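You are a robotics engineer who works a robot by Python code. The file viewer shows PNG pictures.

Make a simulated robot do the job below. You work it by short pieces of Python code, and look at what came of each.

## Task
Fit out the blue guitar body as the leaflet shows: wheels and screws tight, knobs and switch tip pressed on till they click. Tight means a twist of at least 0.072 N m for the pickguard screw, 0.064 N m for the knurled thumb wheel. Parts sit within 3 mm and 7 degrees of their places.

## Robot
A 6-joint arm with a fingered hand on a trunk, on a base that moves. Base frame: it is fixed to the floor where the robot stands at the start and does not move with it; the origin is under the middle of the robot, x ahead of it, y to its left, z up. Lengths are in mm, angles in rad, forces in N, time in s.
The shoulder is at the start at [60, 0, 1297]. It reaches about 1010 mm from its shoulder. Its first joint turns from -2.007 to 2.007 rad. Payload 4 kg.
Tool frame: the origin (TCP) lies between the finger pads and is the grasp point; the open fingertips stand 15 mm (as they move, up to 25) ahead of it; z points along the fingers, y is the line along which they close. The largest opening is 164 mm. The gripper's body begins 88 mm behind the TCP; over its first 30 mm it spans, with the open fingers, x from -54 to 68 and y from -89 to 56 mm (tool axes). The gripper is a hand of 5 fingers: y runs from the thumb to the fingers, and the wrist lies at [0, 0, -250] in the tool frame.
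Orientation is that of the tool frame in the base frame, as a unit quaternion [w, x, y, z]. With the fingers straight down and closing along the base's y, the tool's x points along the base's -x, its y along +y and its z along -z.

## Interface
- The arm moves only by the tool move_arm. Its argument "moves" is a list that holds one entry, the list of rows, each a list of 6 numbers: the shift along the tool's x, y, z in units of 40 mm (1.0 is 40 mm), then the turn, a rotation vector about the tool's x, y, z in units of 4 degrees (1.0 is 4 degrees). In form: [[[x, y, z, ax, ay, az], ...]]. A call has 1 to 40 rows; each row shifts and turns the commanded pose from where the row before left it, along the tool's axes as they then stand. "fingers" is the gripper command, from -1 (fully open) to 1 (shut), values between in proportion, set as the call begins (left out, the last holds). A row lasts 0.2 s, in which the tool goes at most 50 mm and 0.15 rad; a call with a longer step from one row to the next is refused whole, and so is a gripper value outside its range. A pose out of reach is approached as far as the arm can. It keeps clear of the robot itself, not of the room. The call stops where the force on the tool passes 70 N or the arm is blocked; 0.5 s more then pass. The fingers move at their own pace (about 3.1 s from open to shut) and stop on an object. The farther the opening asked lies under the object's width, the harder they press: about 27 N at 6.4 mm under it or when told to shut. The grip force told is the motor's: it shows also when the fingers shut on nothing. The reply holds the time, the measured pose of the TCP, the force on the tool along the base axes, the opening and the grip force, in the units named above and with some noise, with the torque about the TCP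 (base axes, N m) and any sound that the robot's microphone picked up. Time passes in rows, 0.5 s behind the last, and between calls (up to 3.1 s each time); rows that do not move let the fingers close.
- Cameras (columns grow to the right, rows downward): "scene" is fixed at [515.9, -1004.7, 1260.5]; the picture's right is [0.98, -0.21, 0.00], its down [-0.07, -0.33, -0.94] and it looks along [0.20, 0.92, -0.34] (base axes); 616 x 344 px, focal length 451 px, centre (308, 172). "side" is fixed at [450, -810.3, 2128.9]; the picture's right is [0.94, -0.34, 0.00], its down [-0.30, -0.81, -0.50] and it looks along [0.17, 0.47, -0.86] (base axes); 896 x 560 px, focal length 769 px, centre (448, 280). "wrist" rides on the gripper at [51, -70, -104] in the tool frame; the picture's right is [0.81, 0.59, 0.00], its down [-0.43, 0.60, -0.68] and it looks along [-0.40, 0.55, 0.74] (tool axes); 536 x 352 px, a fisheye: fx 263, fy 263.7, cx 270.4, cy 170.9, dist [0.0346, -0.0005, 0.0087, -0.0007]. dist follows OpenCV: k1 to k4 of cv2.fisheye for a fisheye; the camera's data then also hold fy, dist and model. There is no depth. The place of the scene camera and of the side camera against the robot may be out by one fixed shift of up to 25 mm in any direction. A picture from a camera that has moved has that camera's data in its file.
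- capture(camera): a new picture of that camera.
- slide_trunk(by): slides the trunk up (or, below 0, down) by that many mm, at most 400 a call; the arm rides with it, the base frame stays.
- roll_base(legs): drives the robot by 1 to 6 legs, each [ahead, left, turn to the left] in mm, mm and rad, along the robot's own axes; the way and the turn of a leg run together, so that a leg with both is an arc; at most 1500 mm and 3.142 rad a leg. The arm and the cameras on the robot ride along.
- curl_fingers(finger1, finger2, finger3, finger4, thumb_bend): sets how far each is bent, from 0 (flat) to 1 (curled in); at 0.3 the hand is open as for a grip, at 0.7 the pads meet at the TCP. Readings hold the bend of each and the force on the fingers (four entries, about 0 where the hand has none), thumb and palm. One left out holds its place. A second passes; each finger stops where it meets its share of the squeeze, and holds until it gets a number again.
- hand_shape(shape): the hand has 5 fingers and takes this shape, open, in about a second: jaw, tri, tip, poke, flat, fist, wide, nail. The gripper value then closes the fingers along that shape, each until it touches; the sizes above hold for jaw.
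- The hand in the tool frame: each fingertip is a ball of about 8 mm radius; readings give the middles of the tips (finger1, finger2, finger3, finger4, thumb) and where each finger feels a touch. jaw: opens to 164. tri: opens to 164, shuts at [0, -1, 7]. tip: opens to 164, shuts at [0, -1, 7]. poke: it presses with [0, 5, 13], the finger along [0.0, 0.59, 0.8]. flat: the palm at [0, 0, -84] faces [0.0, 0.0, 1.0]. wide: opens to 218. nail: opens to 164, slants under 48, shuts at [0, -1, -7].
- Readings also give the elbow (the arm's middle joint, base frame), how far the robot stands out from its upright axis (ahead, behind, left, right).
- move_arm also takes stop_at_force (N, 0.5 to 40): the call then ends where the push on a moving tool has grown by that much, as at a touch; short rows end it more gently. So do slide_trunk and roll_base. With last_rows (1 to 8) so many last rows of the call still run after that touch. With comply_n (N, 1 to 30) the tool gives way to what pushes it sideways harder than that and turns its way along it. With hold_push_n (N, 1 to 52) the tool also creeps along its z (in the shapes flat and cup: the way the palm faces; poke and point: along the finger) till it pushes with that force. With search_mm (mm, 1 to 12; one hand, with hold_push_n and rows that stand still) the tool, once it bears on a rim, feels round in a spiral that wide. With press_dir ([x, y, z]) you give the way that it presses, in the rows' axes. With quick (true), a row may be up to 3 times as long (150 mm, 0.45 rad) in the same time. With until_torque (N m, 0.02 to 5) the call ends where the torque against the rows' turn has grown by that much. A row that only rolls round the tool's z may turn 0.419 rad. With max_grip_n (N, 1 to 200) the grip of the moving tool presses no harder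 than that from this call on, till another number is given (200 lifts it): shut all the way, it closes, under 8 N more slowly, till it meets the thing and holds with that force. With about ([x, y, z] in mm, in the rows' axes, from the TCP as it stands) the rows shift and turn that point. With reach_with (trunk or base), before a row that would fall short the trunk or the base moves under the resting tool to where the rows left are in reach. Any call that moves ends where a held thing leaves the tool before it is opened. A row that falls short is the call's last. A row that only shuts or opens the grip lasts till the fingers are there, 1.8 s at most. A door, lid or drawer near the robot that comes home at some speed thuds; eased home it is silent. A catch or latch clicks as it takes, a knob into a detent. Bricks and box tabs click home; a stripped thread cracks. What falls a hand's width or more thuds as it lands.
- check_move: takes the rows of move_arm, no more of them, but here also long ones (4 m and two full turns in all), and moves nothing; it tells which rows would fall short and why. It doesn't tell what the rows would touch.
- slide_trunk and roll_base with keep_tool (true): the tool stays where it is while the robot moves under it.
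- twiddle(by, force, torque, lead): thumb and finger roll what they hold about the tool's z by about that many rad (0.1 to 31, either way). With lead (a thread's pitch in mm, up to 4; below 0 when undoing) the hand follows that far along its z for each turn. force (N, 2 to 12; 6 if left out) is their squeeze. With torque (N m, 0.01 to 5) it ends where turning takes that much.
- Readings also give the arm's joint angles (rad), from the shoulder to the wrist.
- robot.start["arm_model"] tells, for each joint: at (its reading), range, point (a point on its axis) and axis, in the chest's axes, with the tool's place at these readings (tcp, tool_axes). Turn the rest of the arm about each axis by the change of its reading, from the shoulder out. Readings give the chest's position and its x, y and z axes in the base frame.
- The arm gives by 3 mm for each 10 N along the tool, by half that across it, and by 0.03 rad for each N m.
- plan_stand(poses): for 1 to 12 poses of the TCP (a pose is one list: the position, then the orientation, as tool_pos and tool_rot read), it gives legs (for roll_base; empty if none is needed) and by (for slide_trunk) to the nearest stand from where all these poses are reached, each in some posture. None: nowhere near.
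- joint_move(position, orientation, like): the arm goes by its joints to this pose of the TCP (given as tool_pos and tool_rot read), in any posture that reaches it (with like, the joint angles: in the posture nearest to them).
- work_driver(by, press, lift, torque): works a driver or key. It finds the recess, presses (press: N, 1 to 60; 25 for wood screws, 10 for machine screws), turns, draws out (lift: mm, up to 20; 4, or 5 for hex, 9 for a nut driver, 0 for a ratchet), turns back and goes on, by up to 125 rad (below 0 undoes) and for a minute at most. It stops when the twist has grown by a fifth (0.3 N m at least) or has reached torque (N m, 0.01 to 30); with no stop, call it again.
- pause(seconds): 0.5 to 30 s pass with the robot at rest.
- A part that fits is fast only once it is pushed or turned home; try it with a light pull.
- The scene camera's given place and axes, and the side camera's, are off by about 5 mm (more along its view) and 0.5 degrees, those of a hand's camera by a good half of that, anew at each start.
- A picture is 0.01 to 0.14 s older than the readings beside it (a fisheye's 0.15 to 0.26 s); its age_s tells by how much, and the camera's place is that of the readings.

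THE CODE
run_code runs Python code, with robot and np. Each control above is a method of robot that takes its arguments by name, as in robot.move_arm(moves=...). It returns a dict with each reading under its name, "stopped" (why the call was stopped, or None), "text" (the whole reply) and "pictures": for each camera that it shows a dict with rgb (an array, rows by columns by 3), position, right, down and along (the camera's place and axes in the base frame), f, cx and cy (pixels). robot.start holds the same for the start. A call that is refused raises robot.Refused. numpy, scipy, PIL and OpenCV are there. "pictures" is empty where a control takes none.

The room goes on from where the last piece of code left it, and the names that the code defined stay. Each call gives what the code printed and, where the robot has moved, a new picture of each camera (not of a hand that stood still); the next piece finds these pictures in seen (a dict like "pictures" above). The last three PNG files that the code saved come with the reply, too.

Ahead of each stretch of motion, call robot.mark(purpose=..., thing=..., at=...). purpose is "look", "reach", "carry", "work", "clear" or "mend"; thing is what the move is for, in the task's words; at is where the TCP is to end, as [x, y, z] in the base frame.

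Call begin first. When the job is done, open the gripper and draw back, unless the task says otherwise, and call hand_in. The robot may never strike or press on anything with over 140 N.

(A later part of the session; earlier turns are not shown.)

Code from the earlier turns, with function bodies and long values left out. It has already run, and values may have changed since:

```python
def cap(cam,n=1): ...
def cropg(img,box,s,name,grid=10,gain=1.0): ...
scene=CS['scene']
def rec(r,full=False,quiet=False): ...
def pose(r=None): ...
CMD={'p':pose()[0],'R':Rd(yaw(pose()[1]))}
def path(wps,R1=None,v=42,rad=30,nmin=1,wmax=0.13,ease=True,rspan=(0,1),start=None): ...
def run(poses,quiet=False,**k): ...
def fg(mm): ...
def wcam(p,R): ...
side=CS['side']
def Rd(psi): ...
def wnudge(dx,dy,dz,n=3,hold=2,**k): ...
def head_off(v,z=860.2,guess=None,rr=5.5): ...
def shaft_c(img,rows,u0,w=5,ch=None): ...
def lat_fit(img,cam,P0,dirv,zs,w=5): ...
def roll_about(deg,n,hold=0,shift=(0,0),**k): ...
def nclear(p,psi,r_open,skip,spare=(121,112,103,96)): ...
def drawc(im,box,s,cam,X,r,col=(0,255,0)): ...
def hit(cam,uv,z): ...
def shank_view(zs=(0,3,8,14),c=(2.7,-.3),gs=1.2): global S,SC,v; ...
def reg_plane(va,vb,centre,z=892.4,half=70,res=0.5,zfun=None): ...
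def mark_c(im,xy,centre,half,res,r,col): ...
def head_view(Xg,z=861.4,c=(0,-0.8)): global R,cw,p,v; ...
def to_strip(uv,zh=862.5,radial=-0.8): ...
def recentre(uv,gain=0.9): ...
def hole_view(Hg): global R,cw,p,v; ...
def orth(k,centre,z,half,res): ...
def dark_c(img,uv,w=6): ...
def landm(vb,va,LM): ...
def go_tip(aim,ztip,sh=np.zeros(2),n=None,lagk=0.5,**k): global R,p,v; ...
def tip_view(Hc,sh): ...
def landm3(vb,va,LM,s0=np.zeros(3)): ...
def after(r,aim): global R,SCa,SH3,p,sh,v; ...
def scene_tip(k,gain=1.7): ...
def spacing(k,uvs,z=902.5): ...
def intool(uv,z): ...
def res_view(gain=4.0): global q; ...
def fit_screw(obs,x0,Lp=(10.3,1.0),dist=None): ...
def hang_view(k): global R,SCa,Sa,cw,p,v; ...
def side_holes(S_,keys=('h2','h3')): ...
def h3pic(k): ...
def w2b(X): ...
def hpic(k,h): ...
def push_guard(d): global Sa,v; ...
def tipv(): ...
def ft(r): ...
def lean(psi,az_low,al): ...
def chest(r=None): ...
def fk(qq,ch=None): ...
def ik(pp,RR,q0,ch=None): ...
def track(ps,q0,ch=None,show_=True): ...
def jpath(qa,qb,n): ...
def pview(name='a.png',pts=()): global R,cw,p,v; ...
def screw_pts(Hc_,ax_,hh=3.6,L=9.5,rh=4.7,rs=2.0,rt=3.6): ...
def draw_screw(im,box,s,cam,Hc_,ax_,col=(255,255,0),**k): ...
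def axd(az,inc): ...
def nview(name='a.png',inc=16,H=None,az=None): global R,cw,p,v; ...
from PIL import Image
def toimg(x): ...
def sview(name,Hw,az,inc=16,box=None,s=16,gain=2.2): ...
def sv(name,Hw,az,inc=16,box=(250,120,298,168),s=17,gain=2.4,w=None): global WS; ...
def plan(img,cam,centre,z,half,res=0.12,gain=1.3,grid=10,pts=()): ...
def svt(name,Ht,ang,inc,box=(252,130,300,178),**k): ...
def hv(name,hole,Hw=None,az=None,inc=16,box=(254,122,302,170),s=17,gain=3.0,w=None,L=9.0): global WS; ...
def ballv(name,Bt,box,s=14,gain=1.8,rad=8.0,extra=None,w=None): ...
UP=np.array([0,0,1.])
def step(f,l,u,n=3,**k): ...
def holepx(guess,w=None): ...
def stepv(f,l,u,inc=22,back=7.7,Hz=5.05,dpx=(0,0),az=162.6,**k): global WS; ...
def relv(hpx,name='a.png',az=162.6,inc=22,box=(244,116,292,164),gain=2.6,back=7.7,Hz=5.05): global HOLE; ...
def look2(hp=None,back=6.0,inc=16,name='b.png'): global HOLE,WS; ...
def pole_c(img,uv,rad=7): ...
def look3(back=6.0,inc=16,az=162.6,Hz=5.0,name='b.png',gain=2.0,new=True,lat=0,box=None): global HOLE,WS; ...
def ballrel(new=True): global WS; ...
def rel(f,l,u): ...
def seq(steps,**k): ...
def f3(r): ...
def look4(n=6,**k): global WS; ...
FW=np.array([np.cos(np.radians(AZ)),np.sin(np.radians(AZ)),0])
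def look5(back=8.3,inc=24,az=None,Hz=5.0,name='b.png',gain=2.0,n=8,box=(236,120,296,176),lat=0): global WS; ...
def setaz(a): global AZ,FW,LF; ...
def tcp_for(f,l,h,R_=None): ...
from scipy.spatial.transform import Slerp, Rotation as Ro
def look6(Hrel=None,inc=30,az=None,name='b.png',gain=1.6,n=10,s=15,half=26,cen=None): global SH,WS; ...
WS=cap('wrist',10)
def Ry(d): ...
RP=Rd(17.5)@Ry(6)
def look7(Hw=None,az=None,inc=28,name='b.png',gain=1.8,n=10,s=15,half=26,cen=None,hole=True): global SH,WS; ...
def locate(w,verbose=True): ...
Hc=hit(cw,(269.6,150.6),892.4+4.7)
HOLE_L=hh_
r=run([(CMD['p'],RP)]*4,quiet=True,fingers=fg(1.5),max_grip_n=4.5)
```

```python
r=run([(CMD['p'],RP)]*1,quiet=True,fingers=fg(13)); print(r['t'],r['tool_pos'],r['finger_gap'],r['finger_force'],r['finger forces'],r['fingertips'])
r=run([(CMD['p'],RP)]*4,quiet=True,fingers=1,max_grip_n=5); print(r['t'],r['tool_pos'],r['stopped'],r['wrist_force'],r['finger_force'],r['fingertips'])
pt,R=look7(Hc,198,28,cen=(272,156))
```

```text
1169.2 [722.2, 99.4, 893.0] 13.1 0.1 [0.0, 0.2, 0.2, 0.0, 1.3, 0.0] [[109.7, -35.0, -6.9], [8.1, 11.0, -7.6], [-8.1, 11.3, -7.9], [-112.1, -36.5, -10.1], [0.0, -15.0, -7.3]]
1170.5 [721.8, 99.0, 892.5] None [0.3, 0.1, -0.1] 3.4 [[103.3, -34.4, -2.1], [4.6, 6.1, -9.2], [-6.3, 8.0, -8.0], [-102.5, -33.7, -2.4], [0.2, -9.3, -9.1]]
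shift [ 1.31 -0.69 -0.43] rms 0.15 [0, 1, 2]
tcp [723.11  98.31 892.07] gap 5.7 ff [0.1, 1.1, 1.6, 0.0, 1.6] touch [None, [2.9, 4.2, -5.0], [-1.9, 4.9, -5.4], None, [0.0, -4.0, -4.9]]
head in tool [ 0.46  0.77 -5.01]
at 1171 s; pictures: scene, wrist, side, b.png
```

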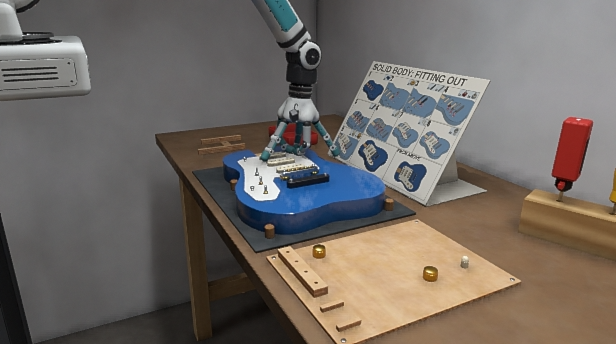

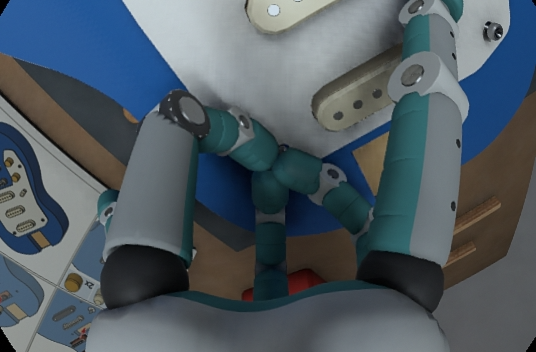

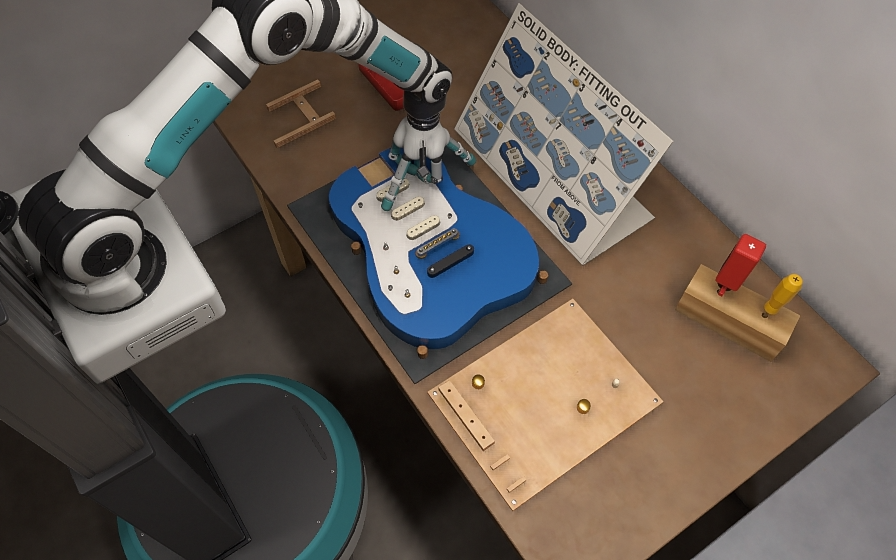

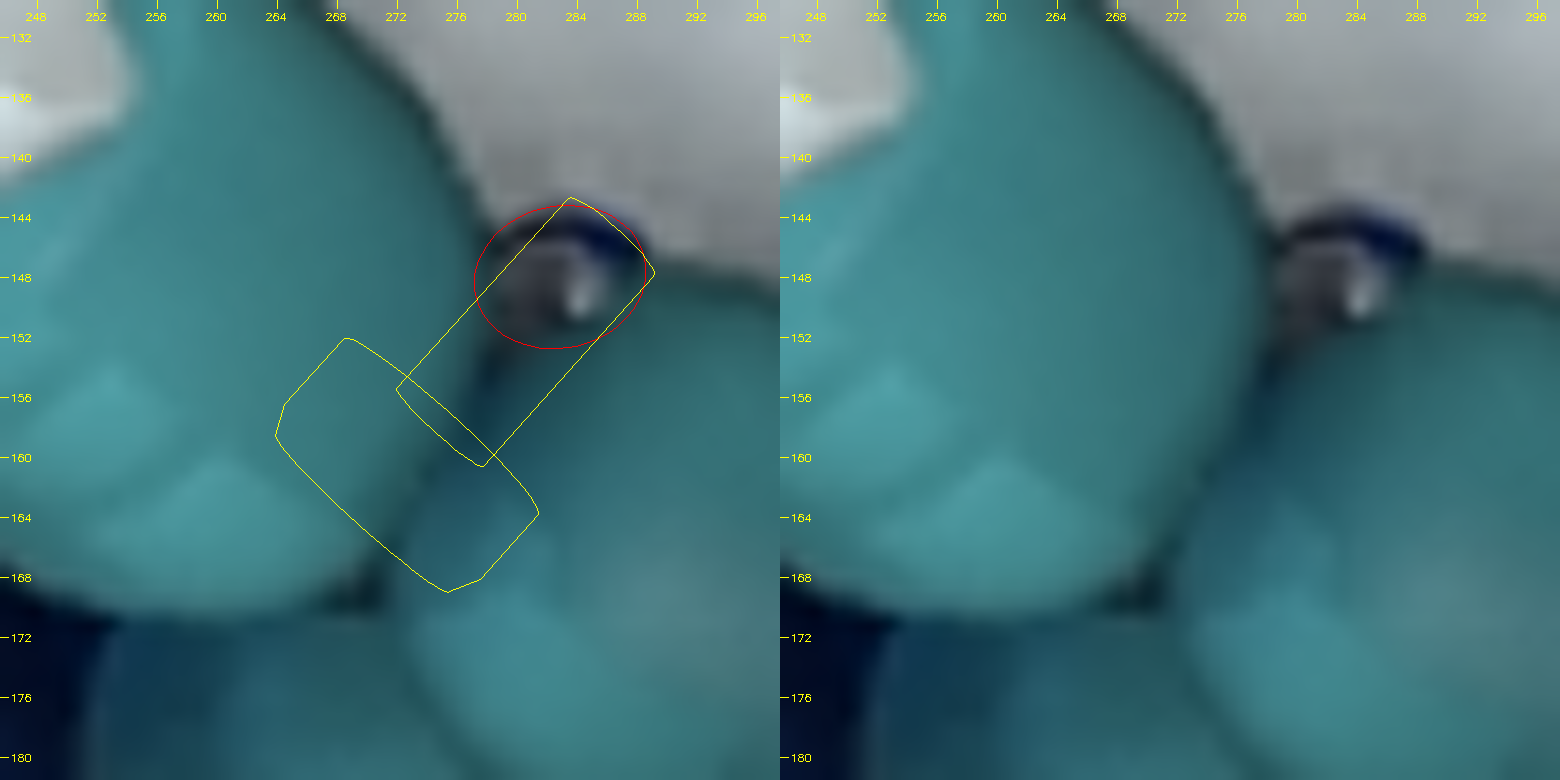

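```python
robot.mark(purpose="mend", thing="pickguard screw 4, lifted in the pinch", at=[722,98,901])
ps=path([CMD['p']+[0,0,7.5]],RP,v=2.5)
r=run(ps,quiet=True); print(r['t'],r['tool_pos'],r['stopped'],r['wrist_force'],r['finger_force'],r['fingertips'])
pt,R=look7(None,cen=(276,152))
svt('a.png',(0,0.6,-4.5),90,20,box=(256,132,300,176),w=WS,gain=2.2)
```

```text
1172.2 [721.4, 98.9, 900.0] None [0.1, 0.2, 0.0] 5.4 [[97.0, -31.0, 2.2], [4.9, 6.4, -7.8], [-6.3, 8.0, -8.0], [-93.8, -29.1, 3.4], [-0.2, -8.1, -8.2]]
shift [ 1.99  0.03 -0.78] rms 0.19 [0, 1, 2, 3]
tcp [723.39  98.93 899.22] gap 3.3 ff [0.0, 1.5, 2.1, 0.1, 3.6] touch [None, [0.6, 3.5, -6.1], [-3.5, 4.8, -6.2], None, [-0.6, -4.0, -3.8]]
head in tool [ 0.   0.6 -4.5] axis in tool [0.94 0.   0.34]
at 1172 s; pictures: scene, wrist, side, b.png, tmp.png, a.png
```

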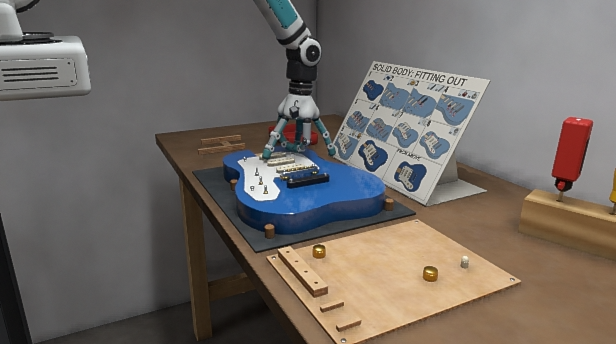

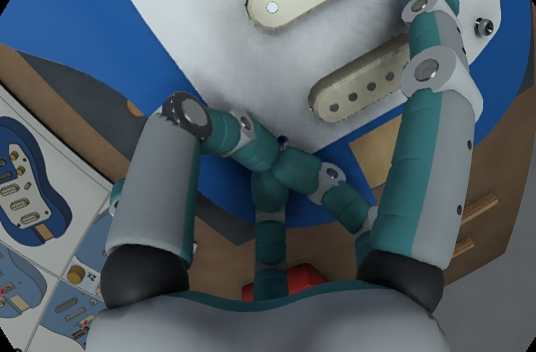

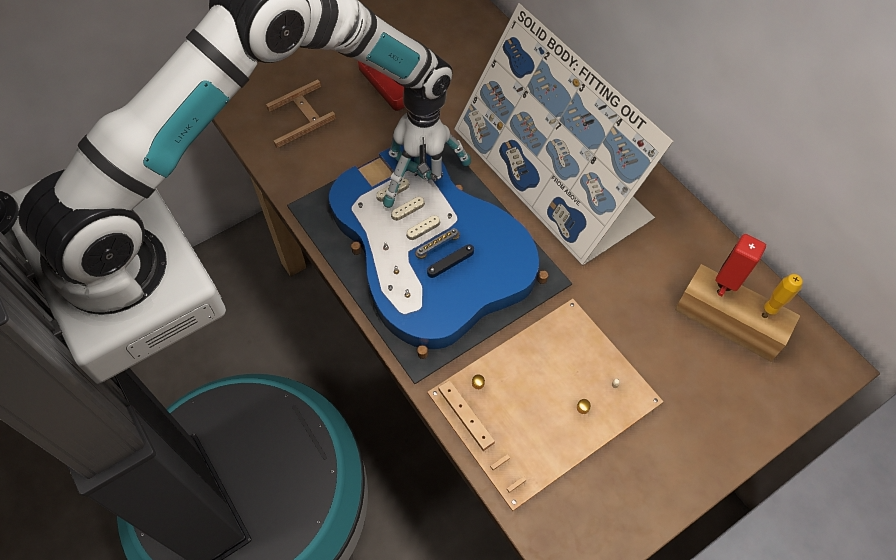

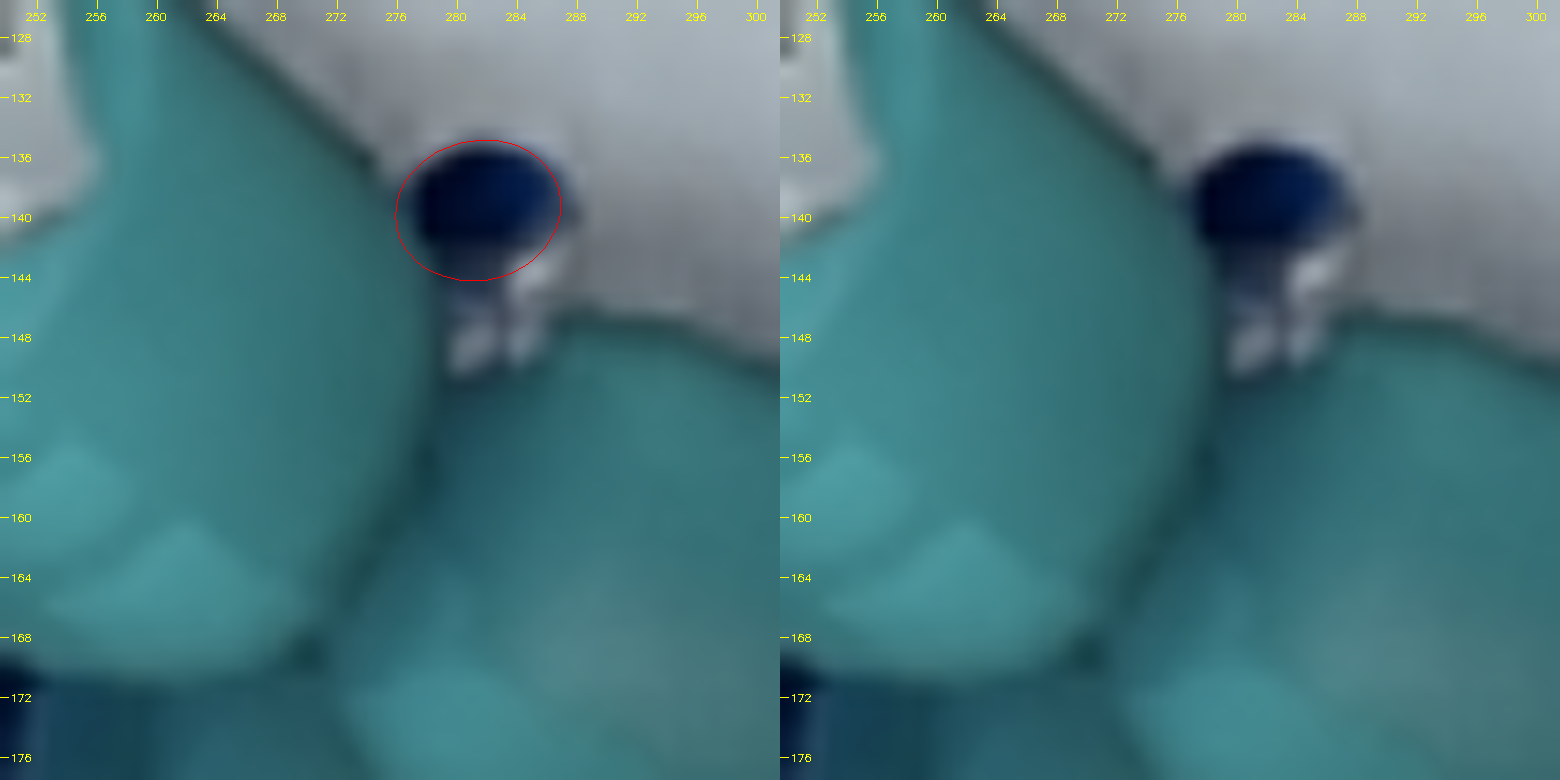

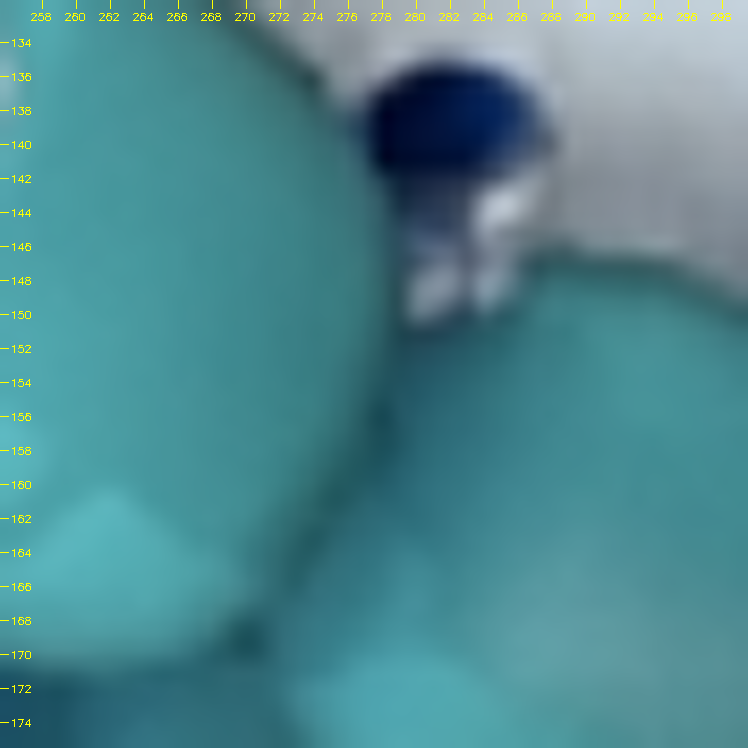

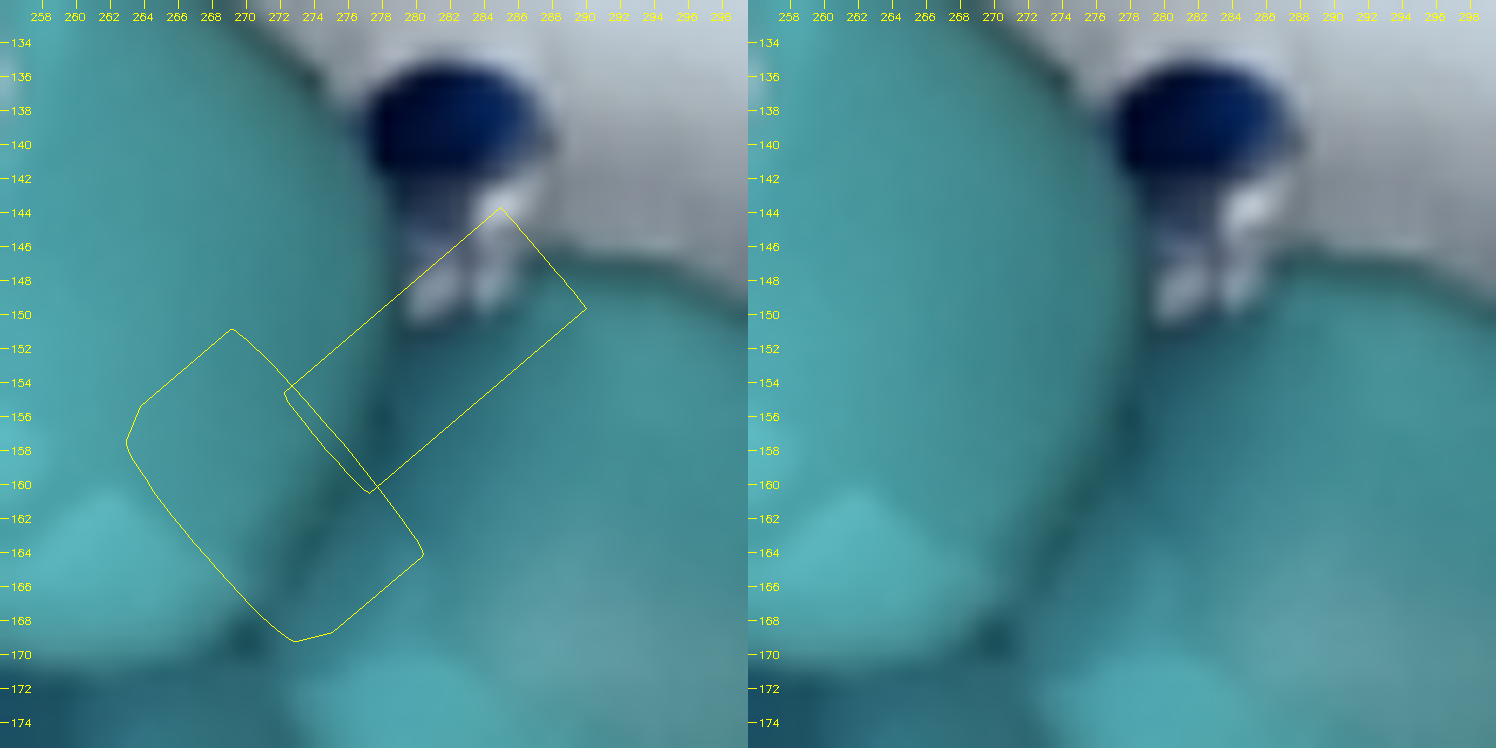

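```python
p,R=pose(); cw=wcam(p,R)
for Ht in ((-0.8,0.3,-4.5),):
  for ang in (80,90,100,110):
    s_=''
    for inc in (0,15,30,45,60,75,90):
        a=np.array([np.sin(np.radians(ang))*np.cos(np.radians(inc)),np.cos(np.radians(ang))*np.cos(np.radians(inc)),np.sin(np.radians(inc))])
        uv=np.asarray(cw.proj((p+R@(np.array(Ht)+10.9*a))[None]))[0,:2]; s_+=' %d:(%.1f,%.1f)'%(inc,*uv)
    print(ang,s_)
WS=cap('wrist',20)
cropg(WS['f32'],(268,134,296,162),28,'a.png',grid=2,gain=2.6)
Sc=cap('scene',16); u=np.asarray(scene.proj(p[None]))[0]; print(u)
cropg(Sc['f32'],(int(u[0])-20,int(u[1])-16,int(u[0])+20,int(u[1])+14),22,'b.png',grid=4,gain=1.8)
```

```text
80  0:(289.1,153.5) 15:(288.1,150.3) 30:(285.9,147.9) 45:(282.8,146.4) 60:(278.8,145.9) 75:(274.4,146.4) 90:(269.8,147.8)
90  0:(287.2,150.9) 15:(286.4,147.8) 30:(284.4,145.7) 45:(281.5,144.7) 60:(277.9,144.7) 75:(273.9,145.8) 90:(269.8,147.8)
100  0:(284.9,148.7) 15:(284.1,145.7) 30:(282.4,143.8) 45:(279.9,143.1) 60:(276.8,143.7) 75:(273.4,145.3) 90:(269.8,147.8)
110  0:(281.9,146.7) 15:(281.3,143.8) 30:(279.9,142.2) 45:(277.9,141.8) 60:(275.4,142.8) 75:(272.6,144.8) 90:(269.8,147.8)
[294.43 150.16]
at 1172 s; pictures: a.png, b.png
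```

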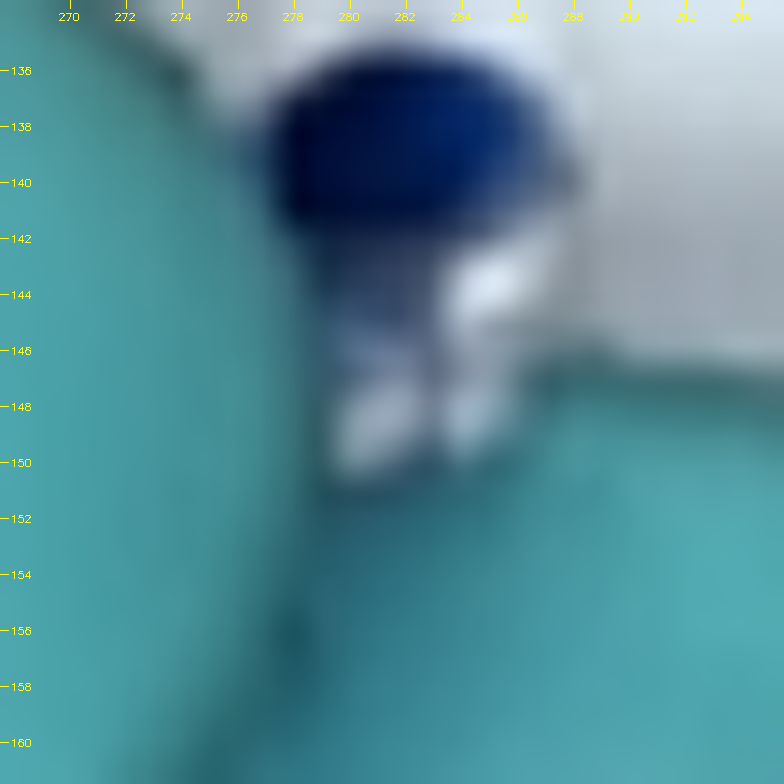

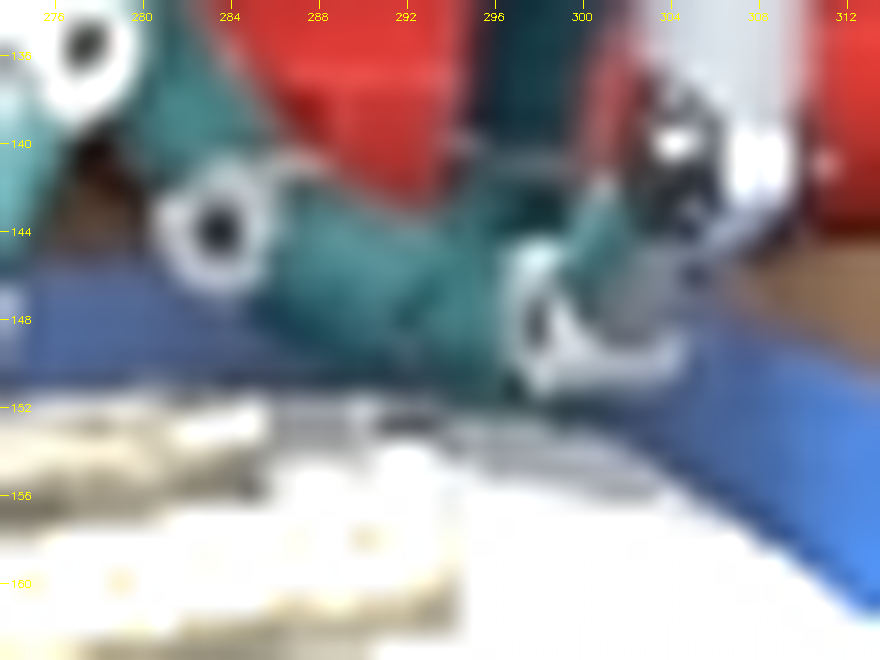

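```python
robot.mark(purpose="look", thing="pickguard screw 4 in the pinch", at=[722,98,913])
ps=path([CMD['p']+[0,0,12]],RP,v=5)
r=run(ps,quiet=True); print(r['t'],r['tool_pos'],r['stopped'],r['finger_gap'],r['finger_force'],r['finger forces'],r['fingertips'],r.get('touch'))
WS=cap('wrist',24)
cropg(WS['f32'],(268,134,296,162),28,'a.png',grid=2,gain=2.2)
p,R=pose()
Sc=cap('scene',24); u=np.asarray(scene.proj(p[None]))[0]; print(u)
cropg(Sc['f32'],(int(u[0])-16,int(u[1])-12,int(u[0])+16,int(u[1])+12),28,'b.png',grid=2,gain=2.2)
S=cap('side',16); u=np.asarray(side.proj(p[None]))[0]; print(u)
Image.fromarray(plan(S['f32'],side,(720,60),890,190,res=0.4,gain=1.3,grid=20,pts=[(715.9,96.8,3),(715.9,96.8,112)])).save('c.png')
```

```text
1173.5 [722.3, 98.4, 911.2] None 3.3 4.8 [0.0, 1.7, 2.1, 0.0, 3.6, 0.0] [[94.1, -30.9, 3.1], [4.9, 6.4, -7.8], [-7.4, 8.7, -8.0], [-93.8, -29.1, 3.4], [-0.2, -8.1, -8.2]] [None, [1.0, 2.9, -6.2], [-3.2, 4.9, -6.5], None, [0.2, -3.9, -5.0]]
[294.78 146.06]
[418.59 167.51]
at 1173 s; pictures: scene, wrist, side, a.png, b.png, c.png
```

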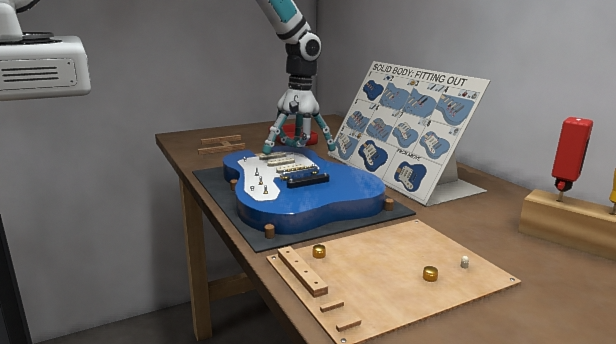

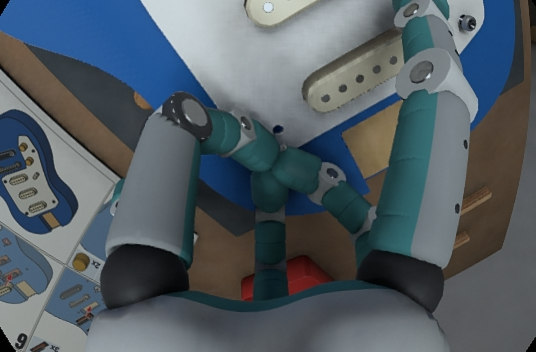

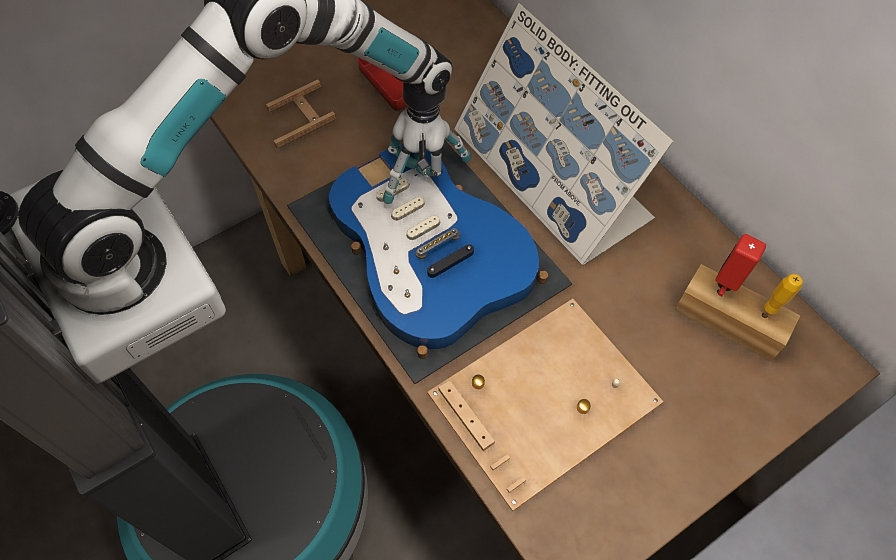

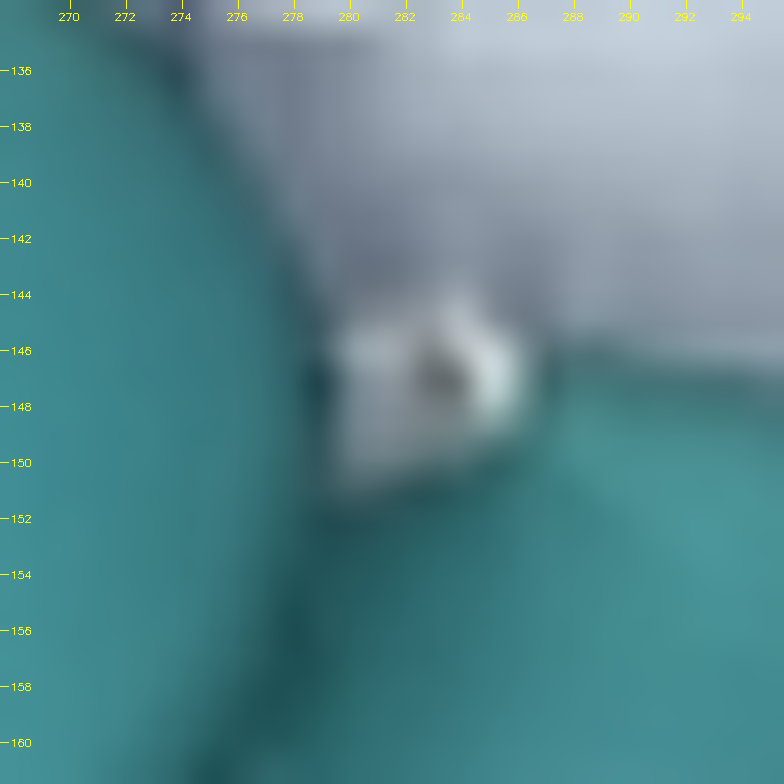

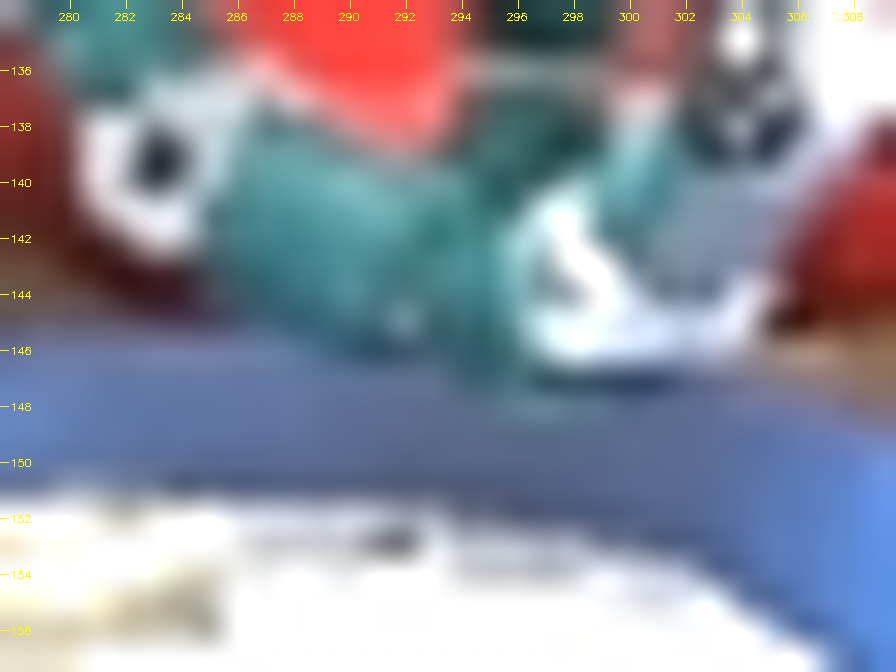

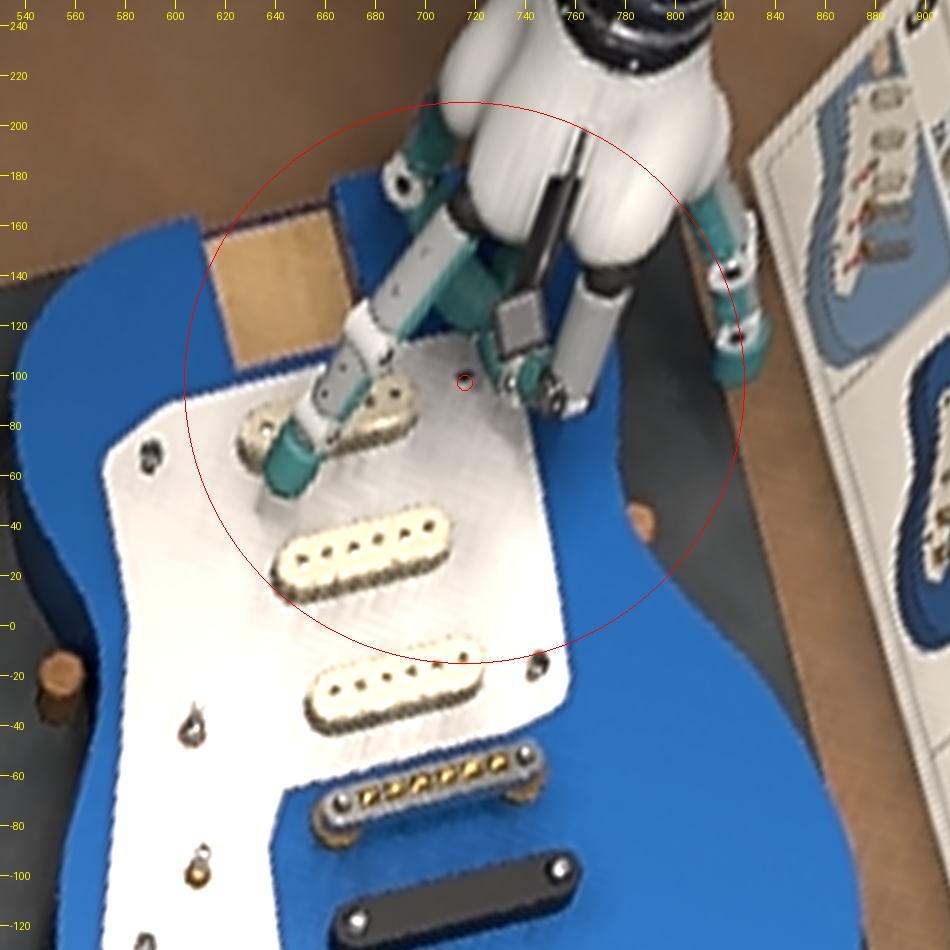

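```python
pt,R=locate(WS); cw=wcam(pt,R)
g=WS['f32'].mean(2); u0=np.asarray(cw.proj(HOLE_L[None]))[0,:2]; print(u0)
cropg(WS['f32'],(int(u0[0])-10,int(u0[1])-10,int(u0[0])+11,int(u0[1])+11),36,'a.png',grid=2,gain=2.0)
def tiltR(psi,tau,ang=108):
    d=np.array([np.sin(np.radians(ang)),np.cos(np.radians(ang)),0]); return Rd(psi)@Ro.from_rotvec(np.radians(tau)*np.array([-d[1],d[0],0])).as_matrix()
RP=tiltR(17.5,8)
pG=HOLE_L+[0,0,4.9]-RP@np.array([6.4,-1.05,0])*[1,1,0]-RP@np.array([0,0,-5.0])*[1,1,0]; pG[2]=892.6
print(pG,pt,CMD['p'],pose()[0])
for r_ in (8.3,14.5):
  print([np.round(pG+RP@np.array([r_*np.sin(np.radians(a)),r_*np.cos(np.radians(a)),-7.8]),1) for a in (180,36,-36)])
print(pG+RP@np.array([94,-31,3.1]),pG+RP@np.array([-94,-29,3.4]))
```

```text
shift [-0.08  0.34  0.05] rms 0.07 [0, 1, 2, 3, 4]
[277.08 129.37]
[721.06  99.23 892.6 ] [722.22  98.74 911.25] [721.43  97.42 912.8 ] [722.3  98.4 911.2]
[array([724.5,  92. , 900.7]), array([715.3, 104.8, 900.7]), array([724.5, 107.7, 899.4])]
[array([726.3,  86.1, 900.9]), array([710.3, 108.5, 900.9]), array([726.5, 113.5, 898.7])]
[641.17  41.71 903.31] [818.41  99.11 878.04]
at 1173 s; pictures: a.png
```

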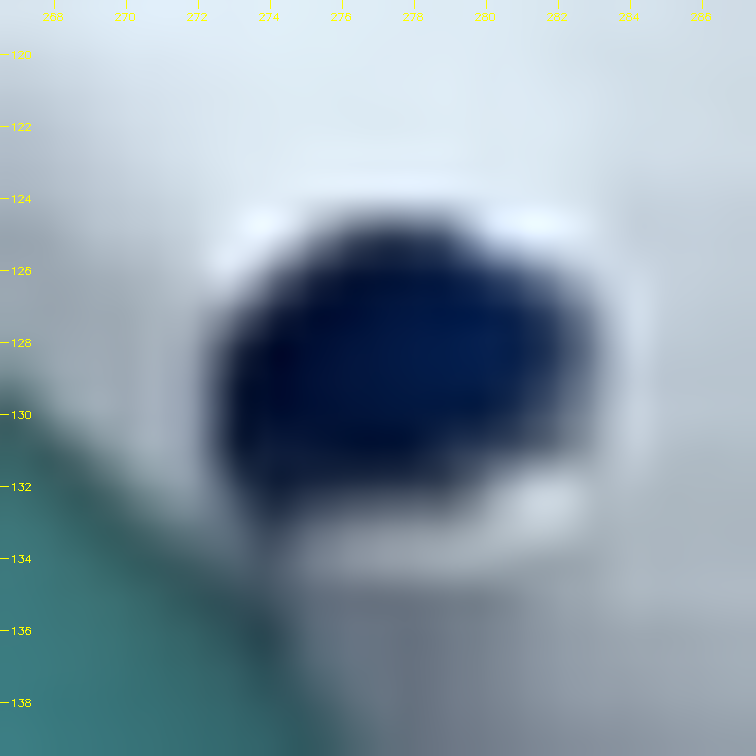

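```python
robot.mark(purpose="mend", thing="pickguard screw 4, laid with its tip in the hole", at=[721,99,893])
ps=path([np.array([719.9,98.3,894.6])],RP,v=5)
r=run(ps+[ps[-1]],quiet=True); print(r['t'],r['tool_pos'],r['stopped'],r['wrist_force'],r['fingertips'])
pt,R=look7(None,cen=(278,152)); print('want',pG,'hole in tool',R.T@(HOLE_L-pt), 'horizontal', Rd(17.5).T@(HOLE_L-pt))
```

```text
1175.1 [721.1, 99.1, 893.6] None [0.0, 0.2, 0.8] [[94.1, -30.9, 3.1], [4.9, 6.4, -7.8], [-6.2, 7.9, -8.3], [-93.8, -29.1, 3.4], [-0.2, -7.4, -8.8]]
shift [ 1.47  0.32 -0.43] rms 0.17 [0, 1, 2]
tcp [722.57  99.42 893.17] gap 3.3 ff [0.1, 1.5, 3.0, 0.0, 3.9] touch [None, [1.7, 3.1, -7.4], [-2.7, 3.7, -5.3], None, [0.3, -2.9, -4.6]]
want [721.06  99.23 892.6 ] hole in tool [ 7.01 -0.48  1.73] horizontal [ 7.17 -0.54  0.77]
at 1175 s; pictures: scene, wrist, side, b.png
```

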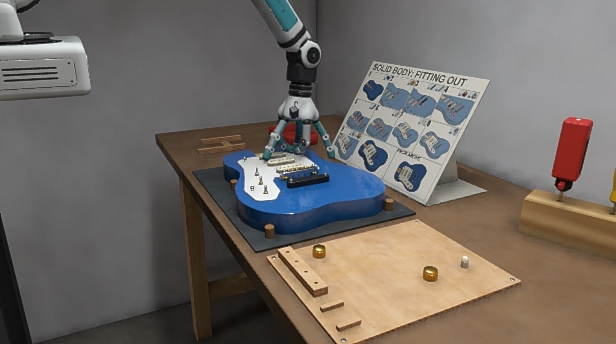

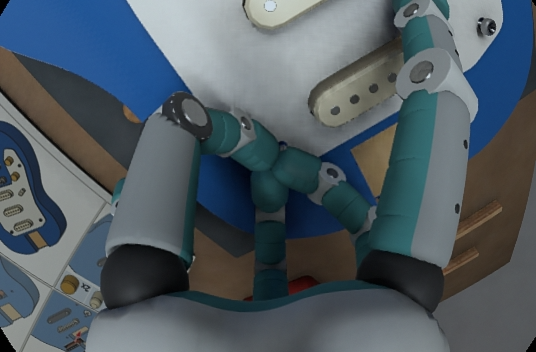

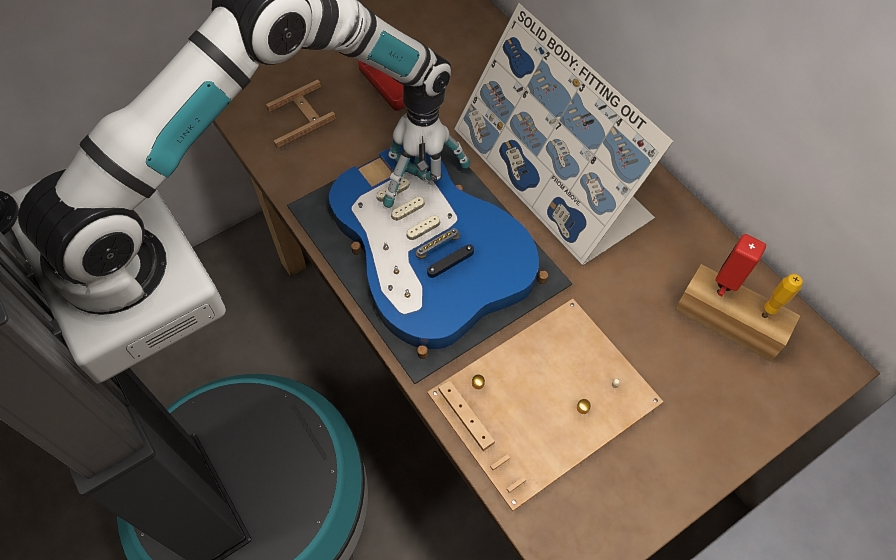

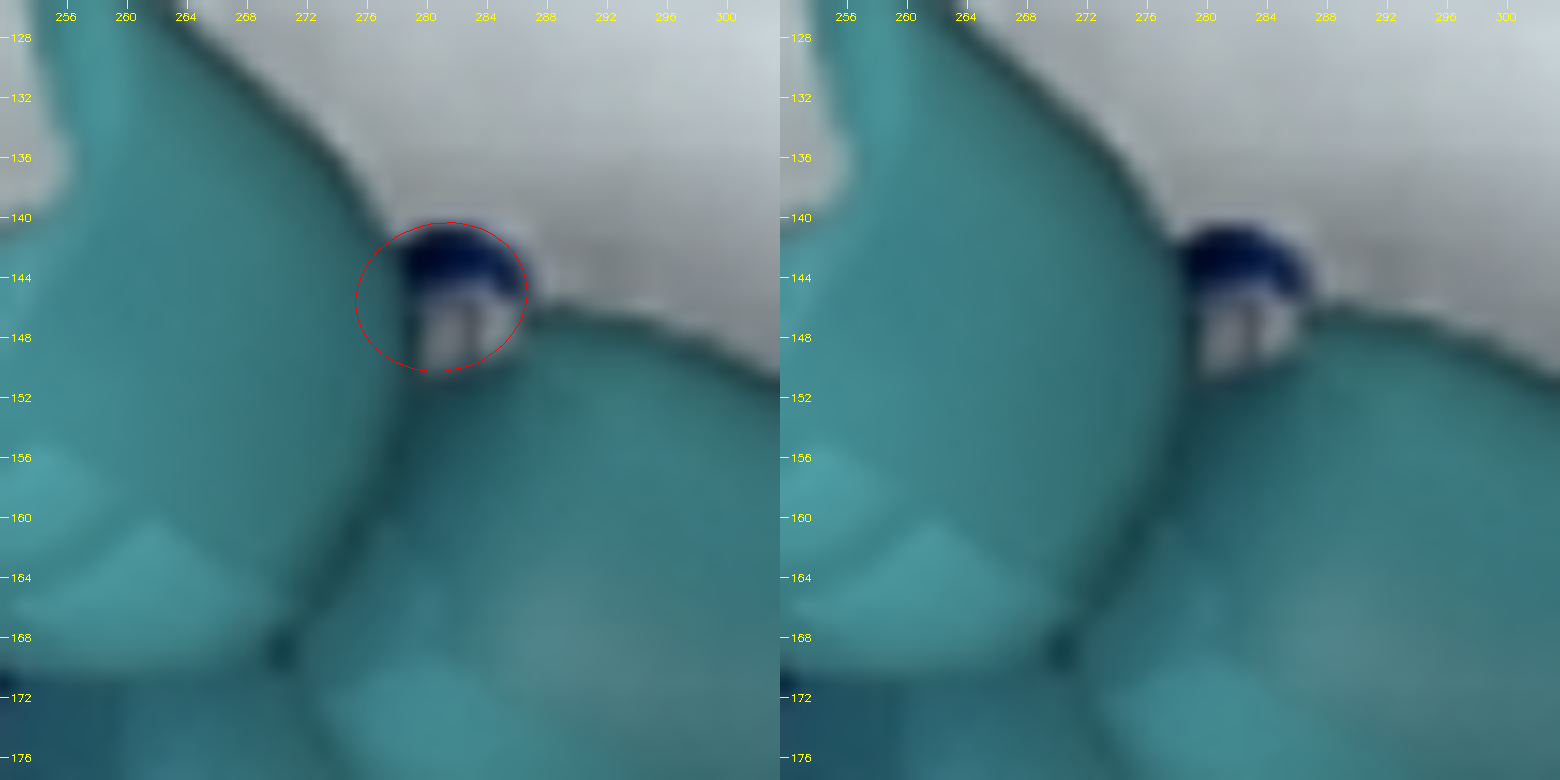

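```python
r=run([(CMD['p'],RP)]*3,quiet=True,fingers=fg(13)); print(r['t'],r['tool_pos'],r['stopped'],r['wrist_force'],r['fingertips'])
setaz(208)
pt,R=look7(HOLE_L-8.5*FW+4.7*UP,208,27,cen=(275,154))
```

```text
1177.0 [721.1, 99.2, 893.5] None [-0.3, 0.3, -0.1] [[108.7, -35.6, -6.4], [7.7, 11.2, -7.5], [-8.9, 12.2, -8.3], [-111.2, -36.0, -10.1], [0.4, -13.8, -7.3]]
shift [ 1.32  0.25 -0.72] rms 0.17 [0, 1, 2, 3]
tcp [722.42  99.45 892.78] gap 12.7 ff [0.0, 0.1, 0.0, 0.0, 0.2] touch None
head in tool [-0.74  0.76 -4.49]
at 1177 s; pictures: scene, wrist, side, b.png
```

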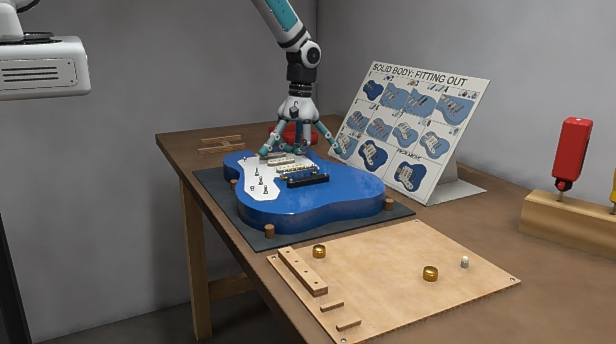

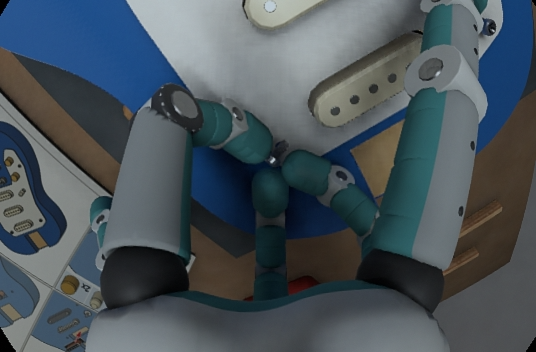

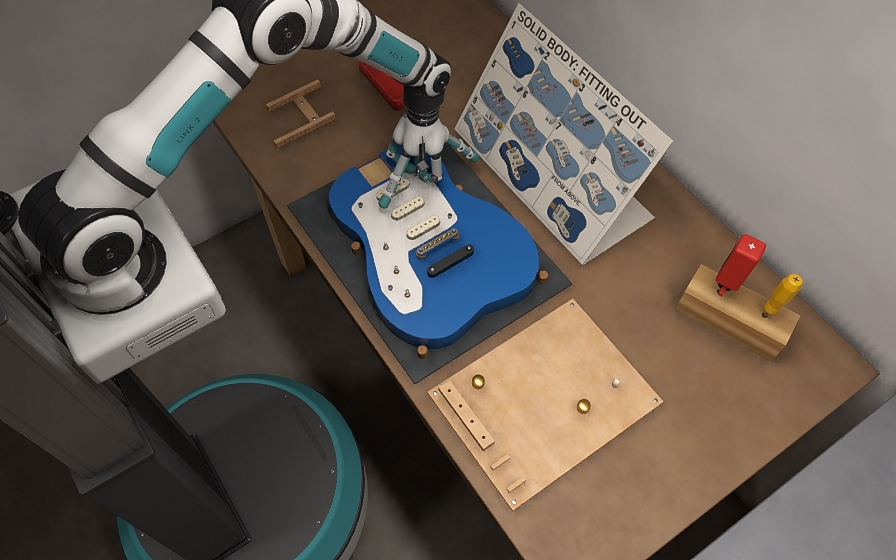

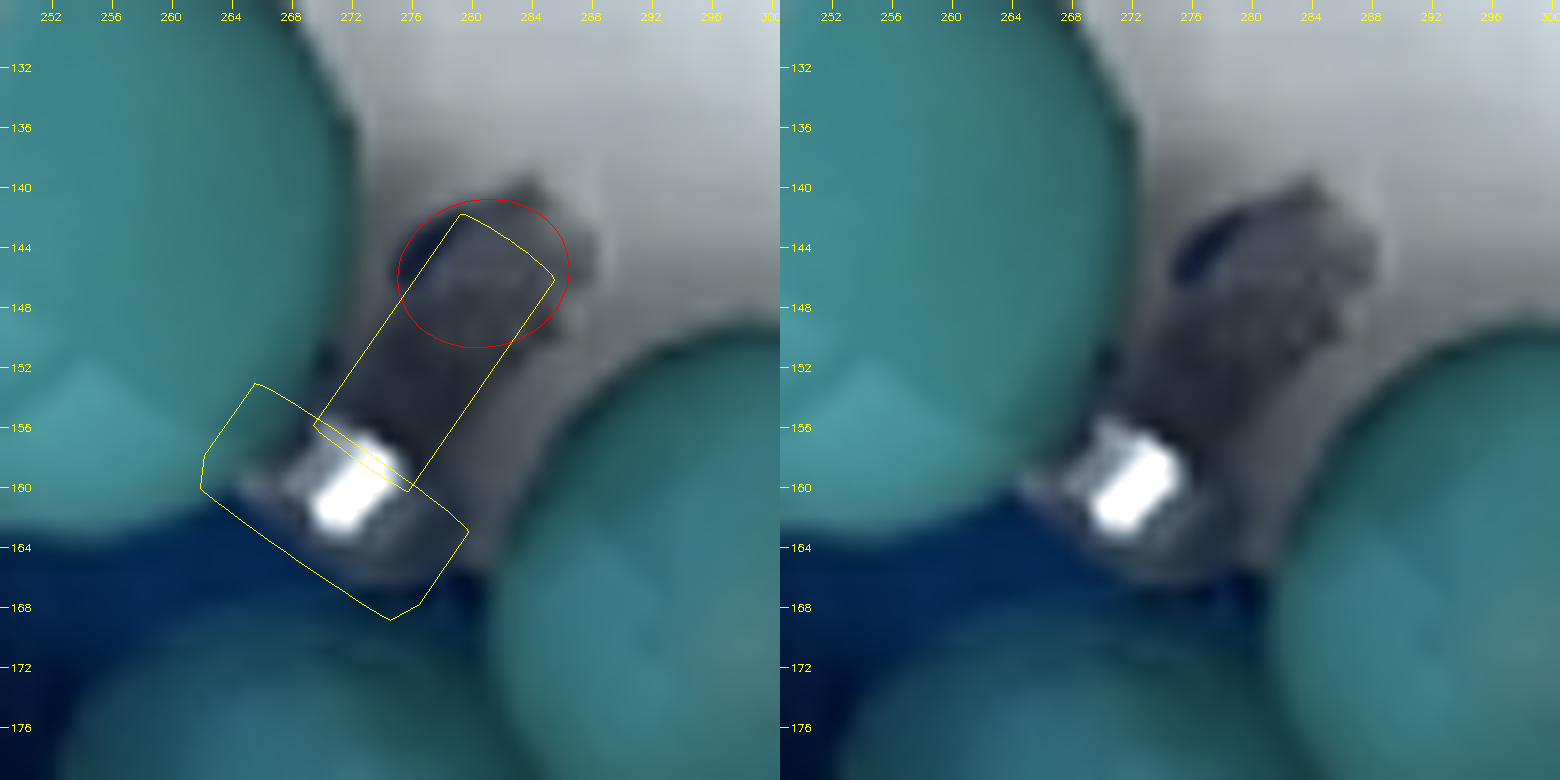

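```python
r=run([(CMD['p'],RP)]*4,quiet=True,fingers=1,max_grip_n=3); print(r['t'],r['tool_pos'],r['stopped'],r['wrist_force'],r['finger_force'],r['fingertips'])
pt,R=look7(HOLE_L-7.5*FW+4.3*UP,205,16,cen=(275,154))
```

```text
1178.5 [721.1, 99.0, 893.3] None [0.3, 0.1, -0.2] 2.6 [[105.8, -35.3, -6.6], [6.2, 8.1, -8.3], [-5.1, 5.3, -9.3], [-107.2, -35.1, -6.2], [0.2, -10.2, -7.5]]
shift [ 1.34  0.36 -0.77] rms 0.18 [0, 1, 2, 3]
tcp [722.44  99.36 892.53] gap 5.8 ff [0.0, 0.1, 0.0, 0.1, 0.7] touch [None, None, None, None, [1.8, -5.7, -4.5]]
head in tool [ 0.21  0.69 -4.2 ]
at 1179 s; pictures: scene, wrist, side, b.png
```

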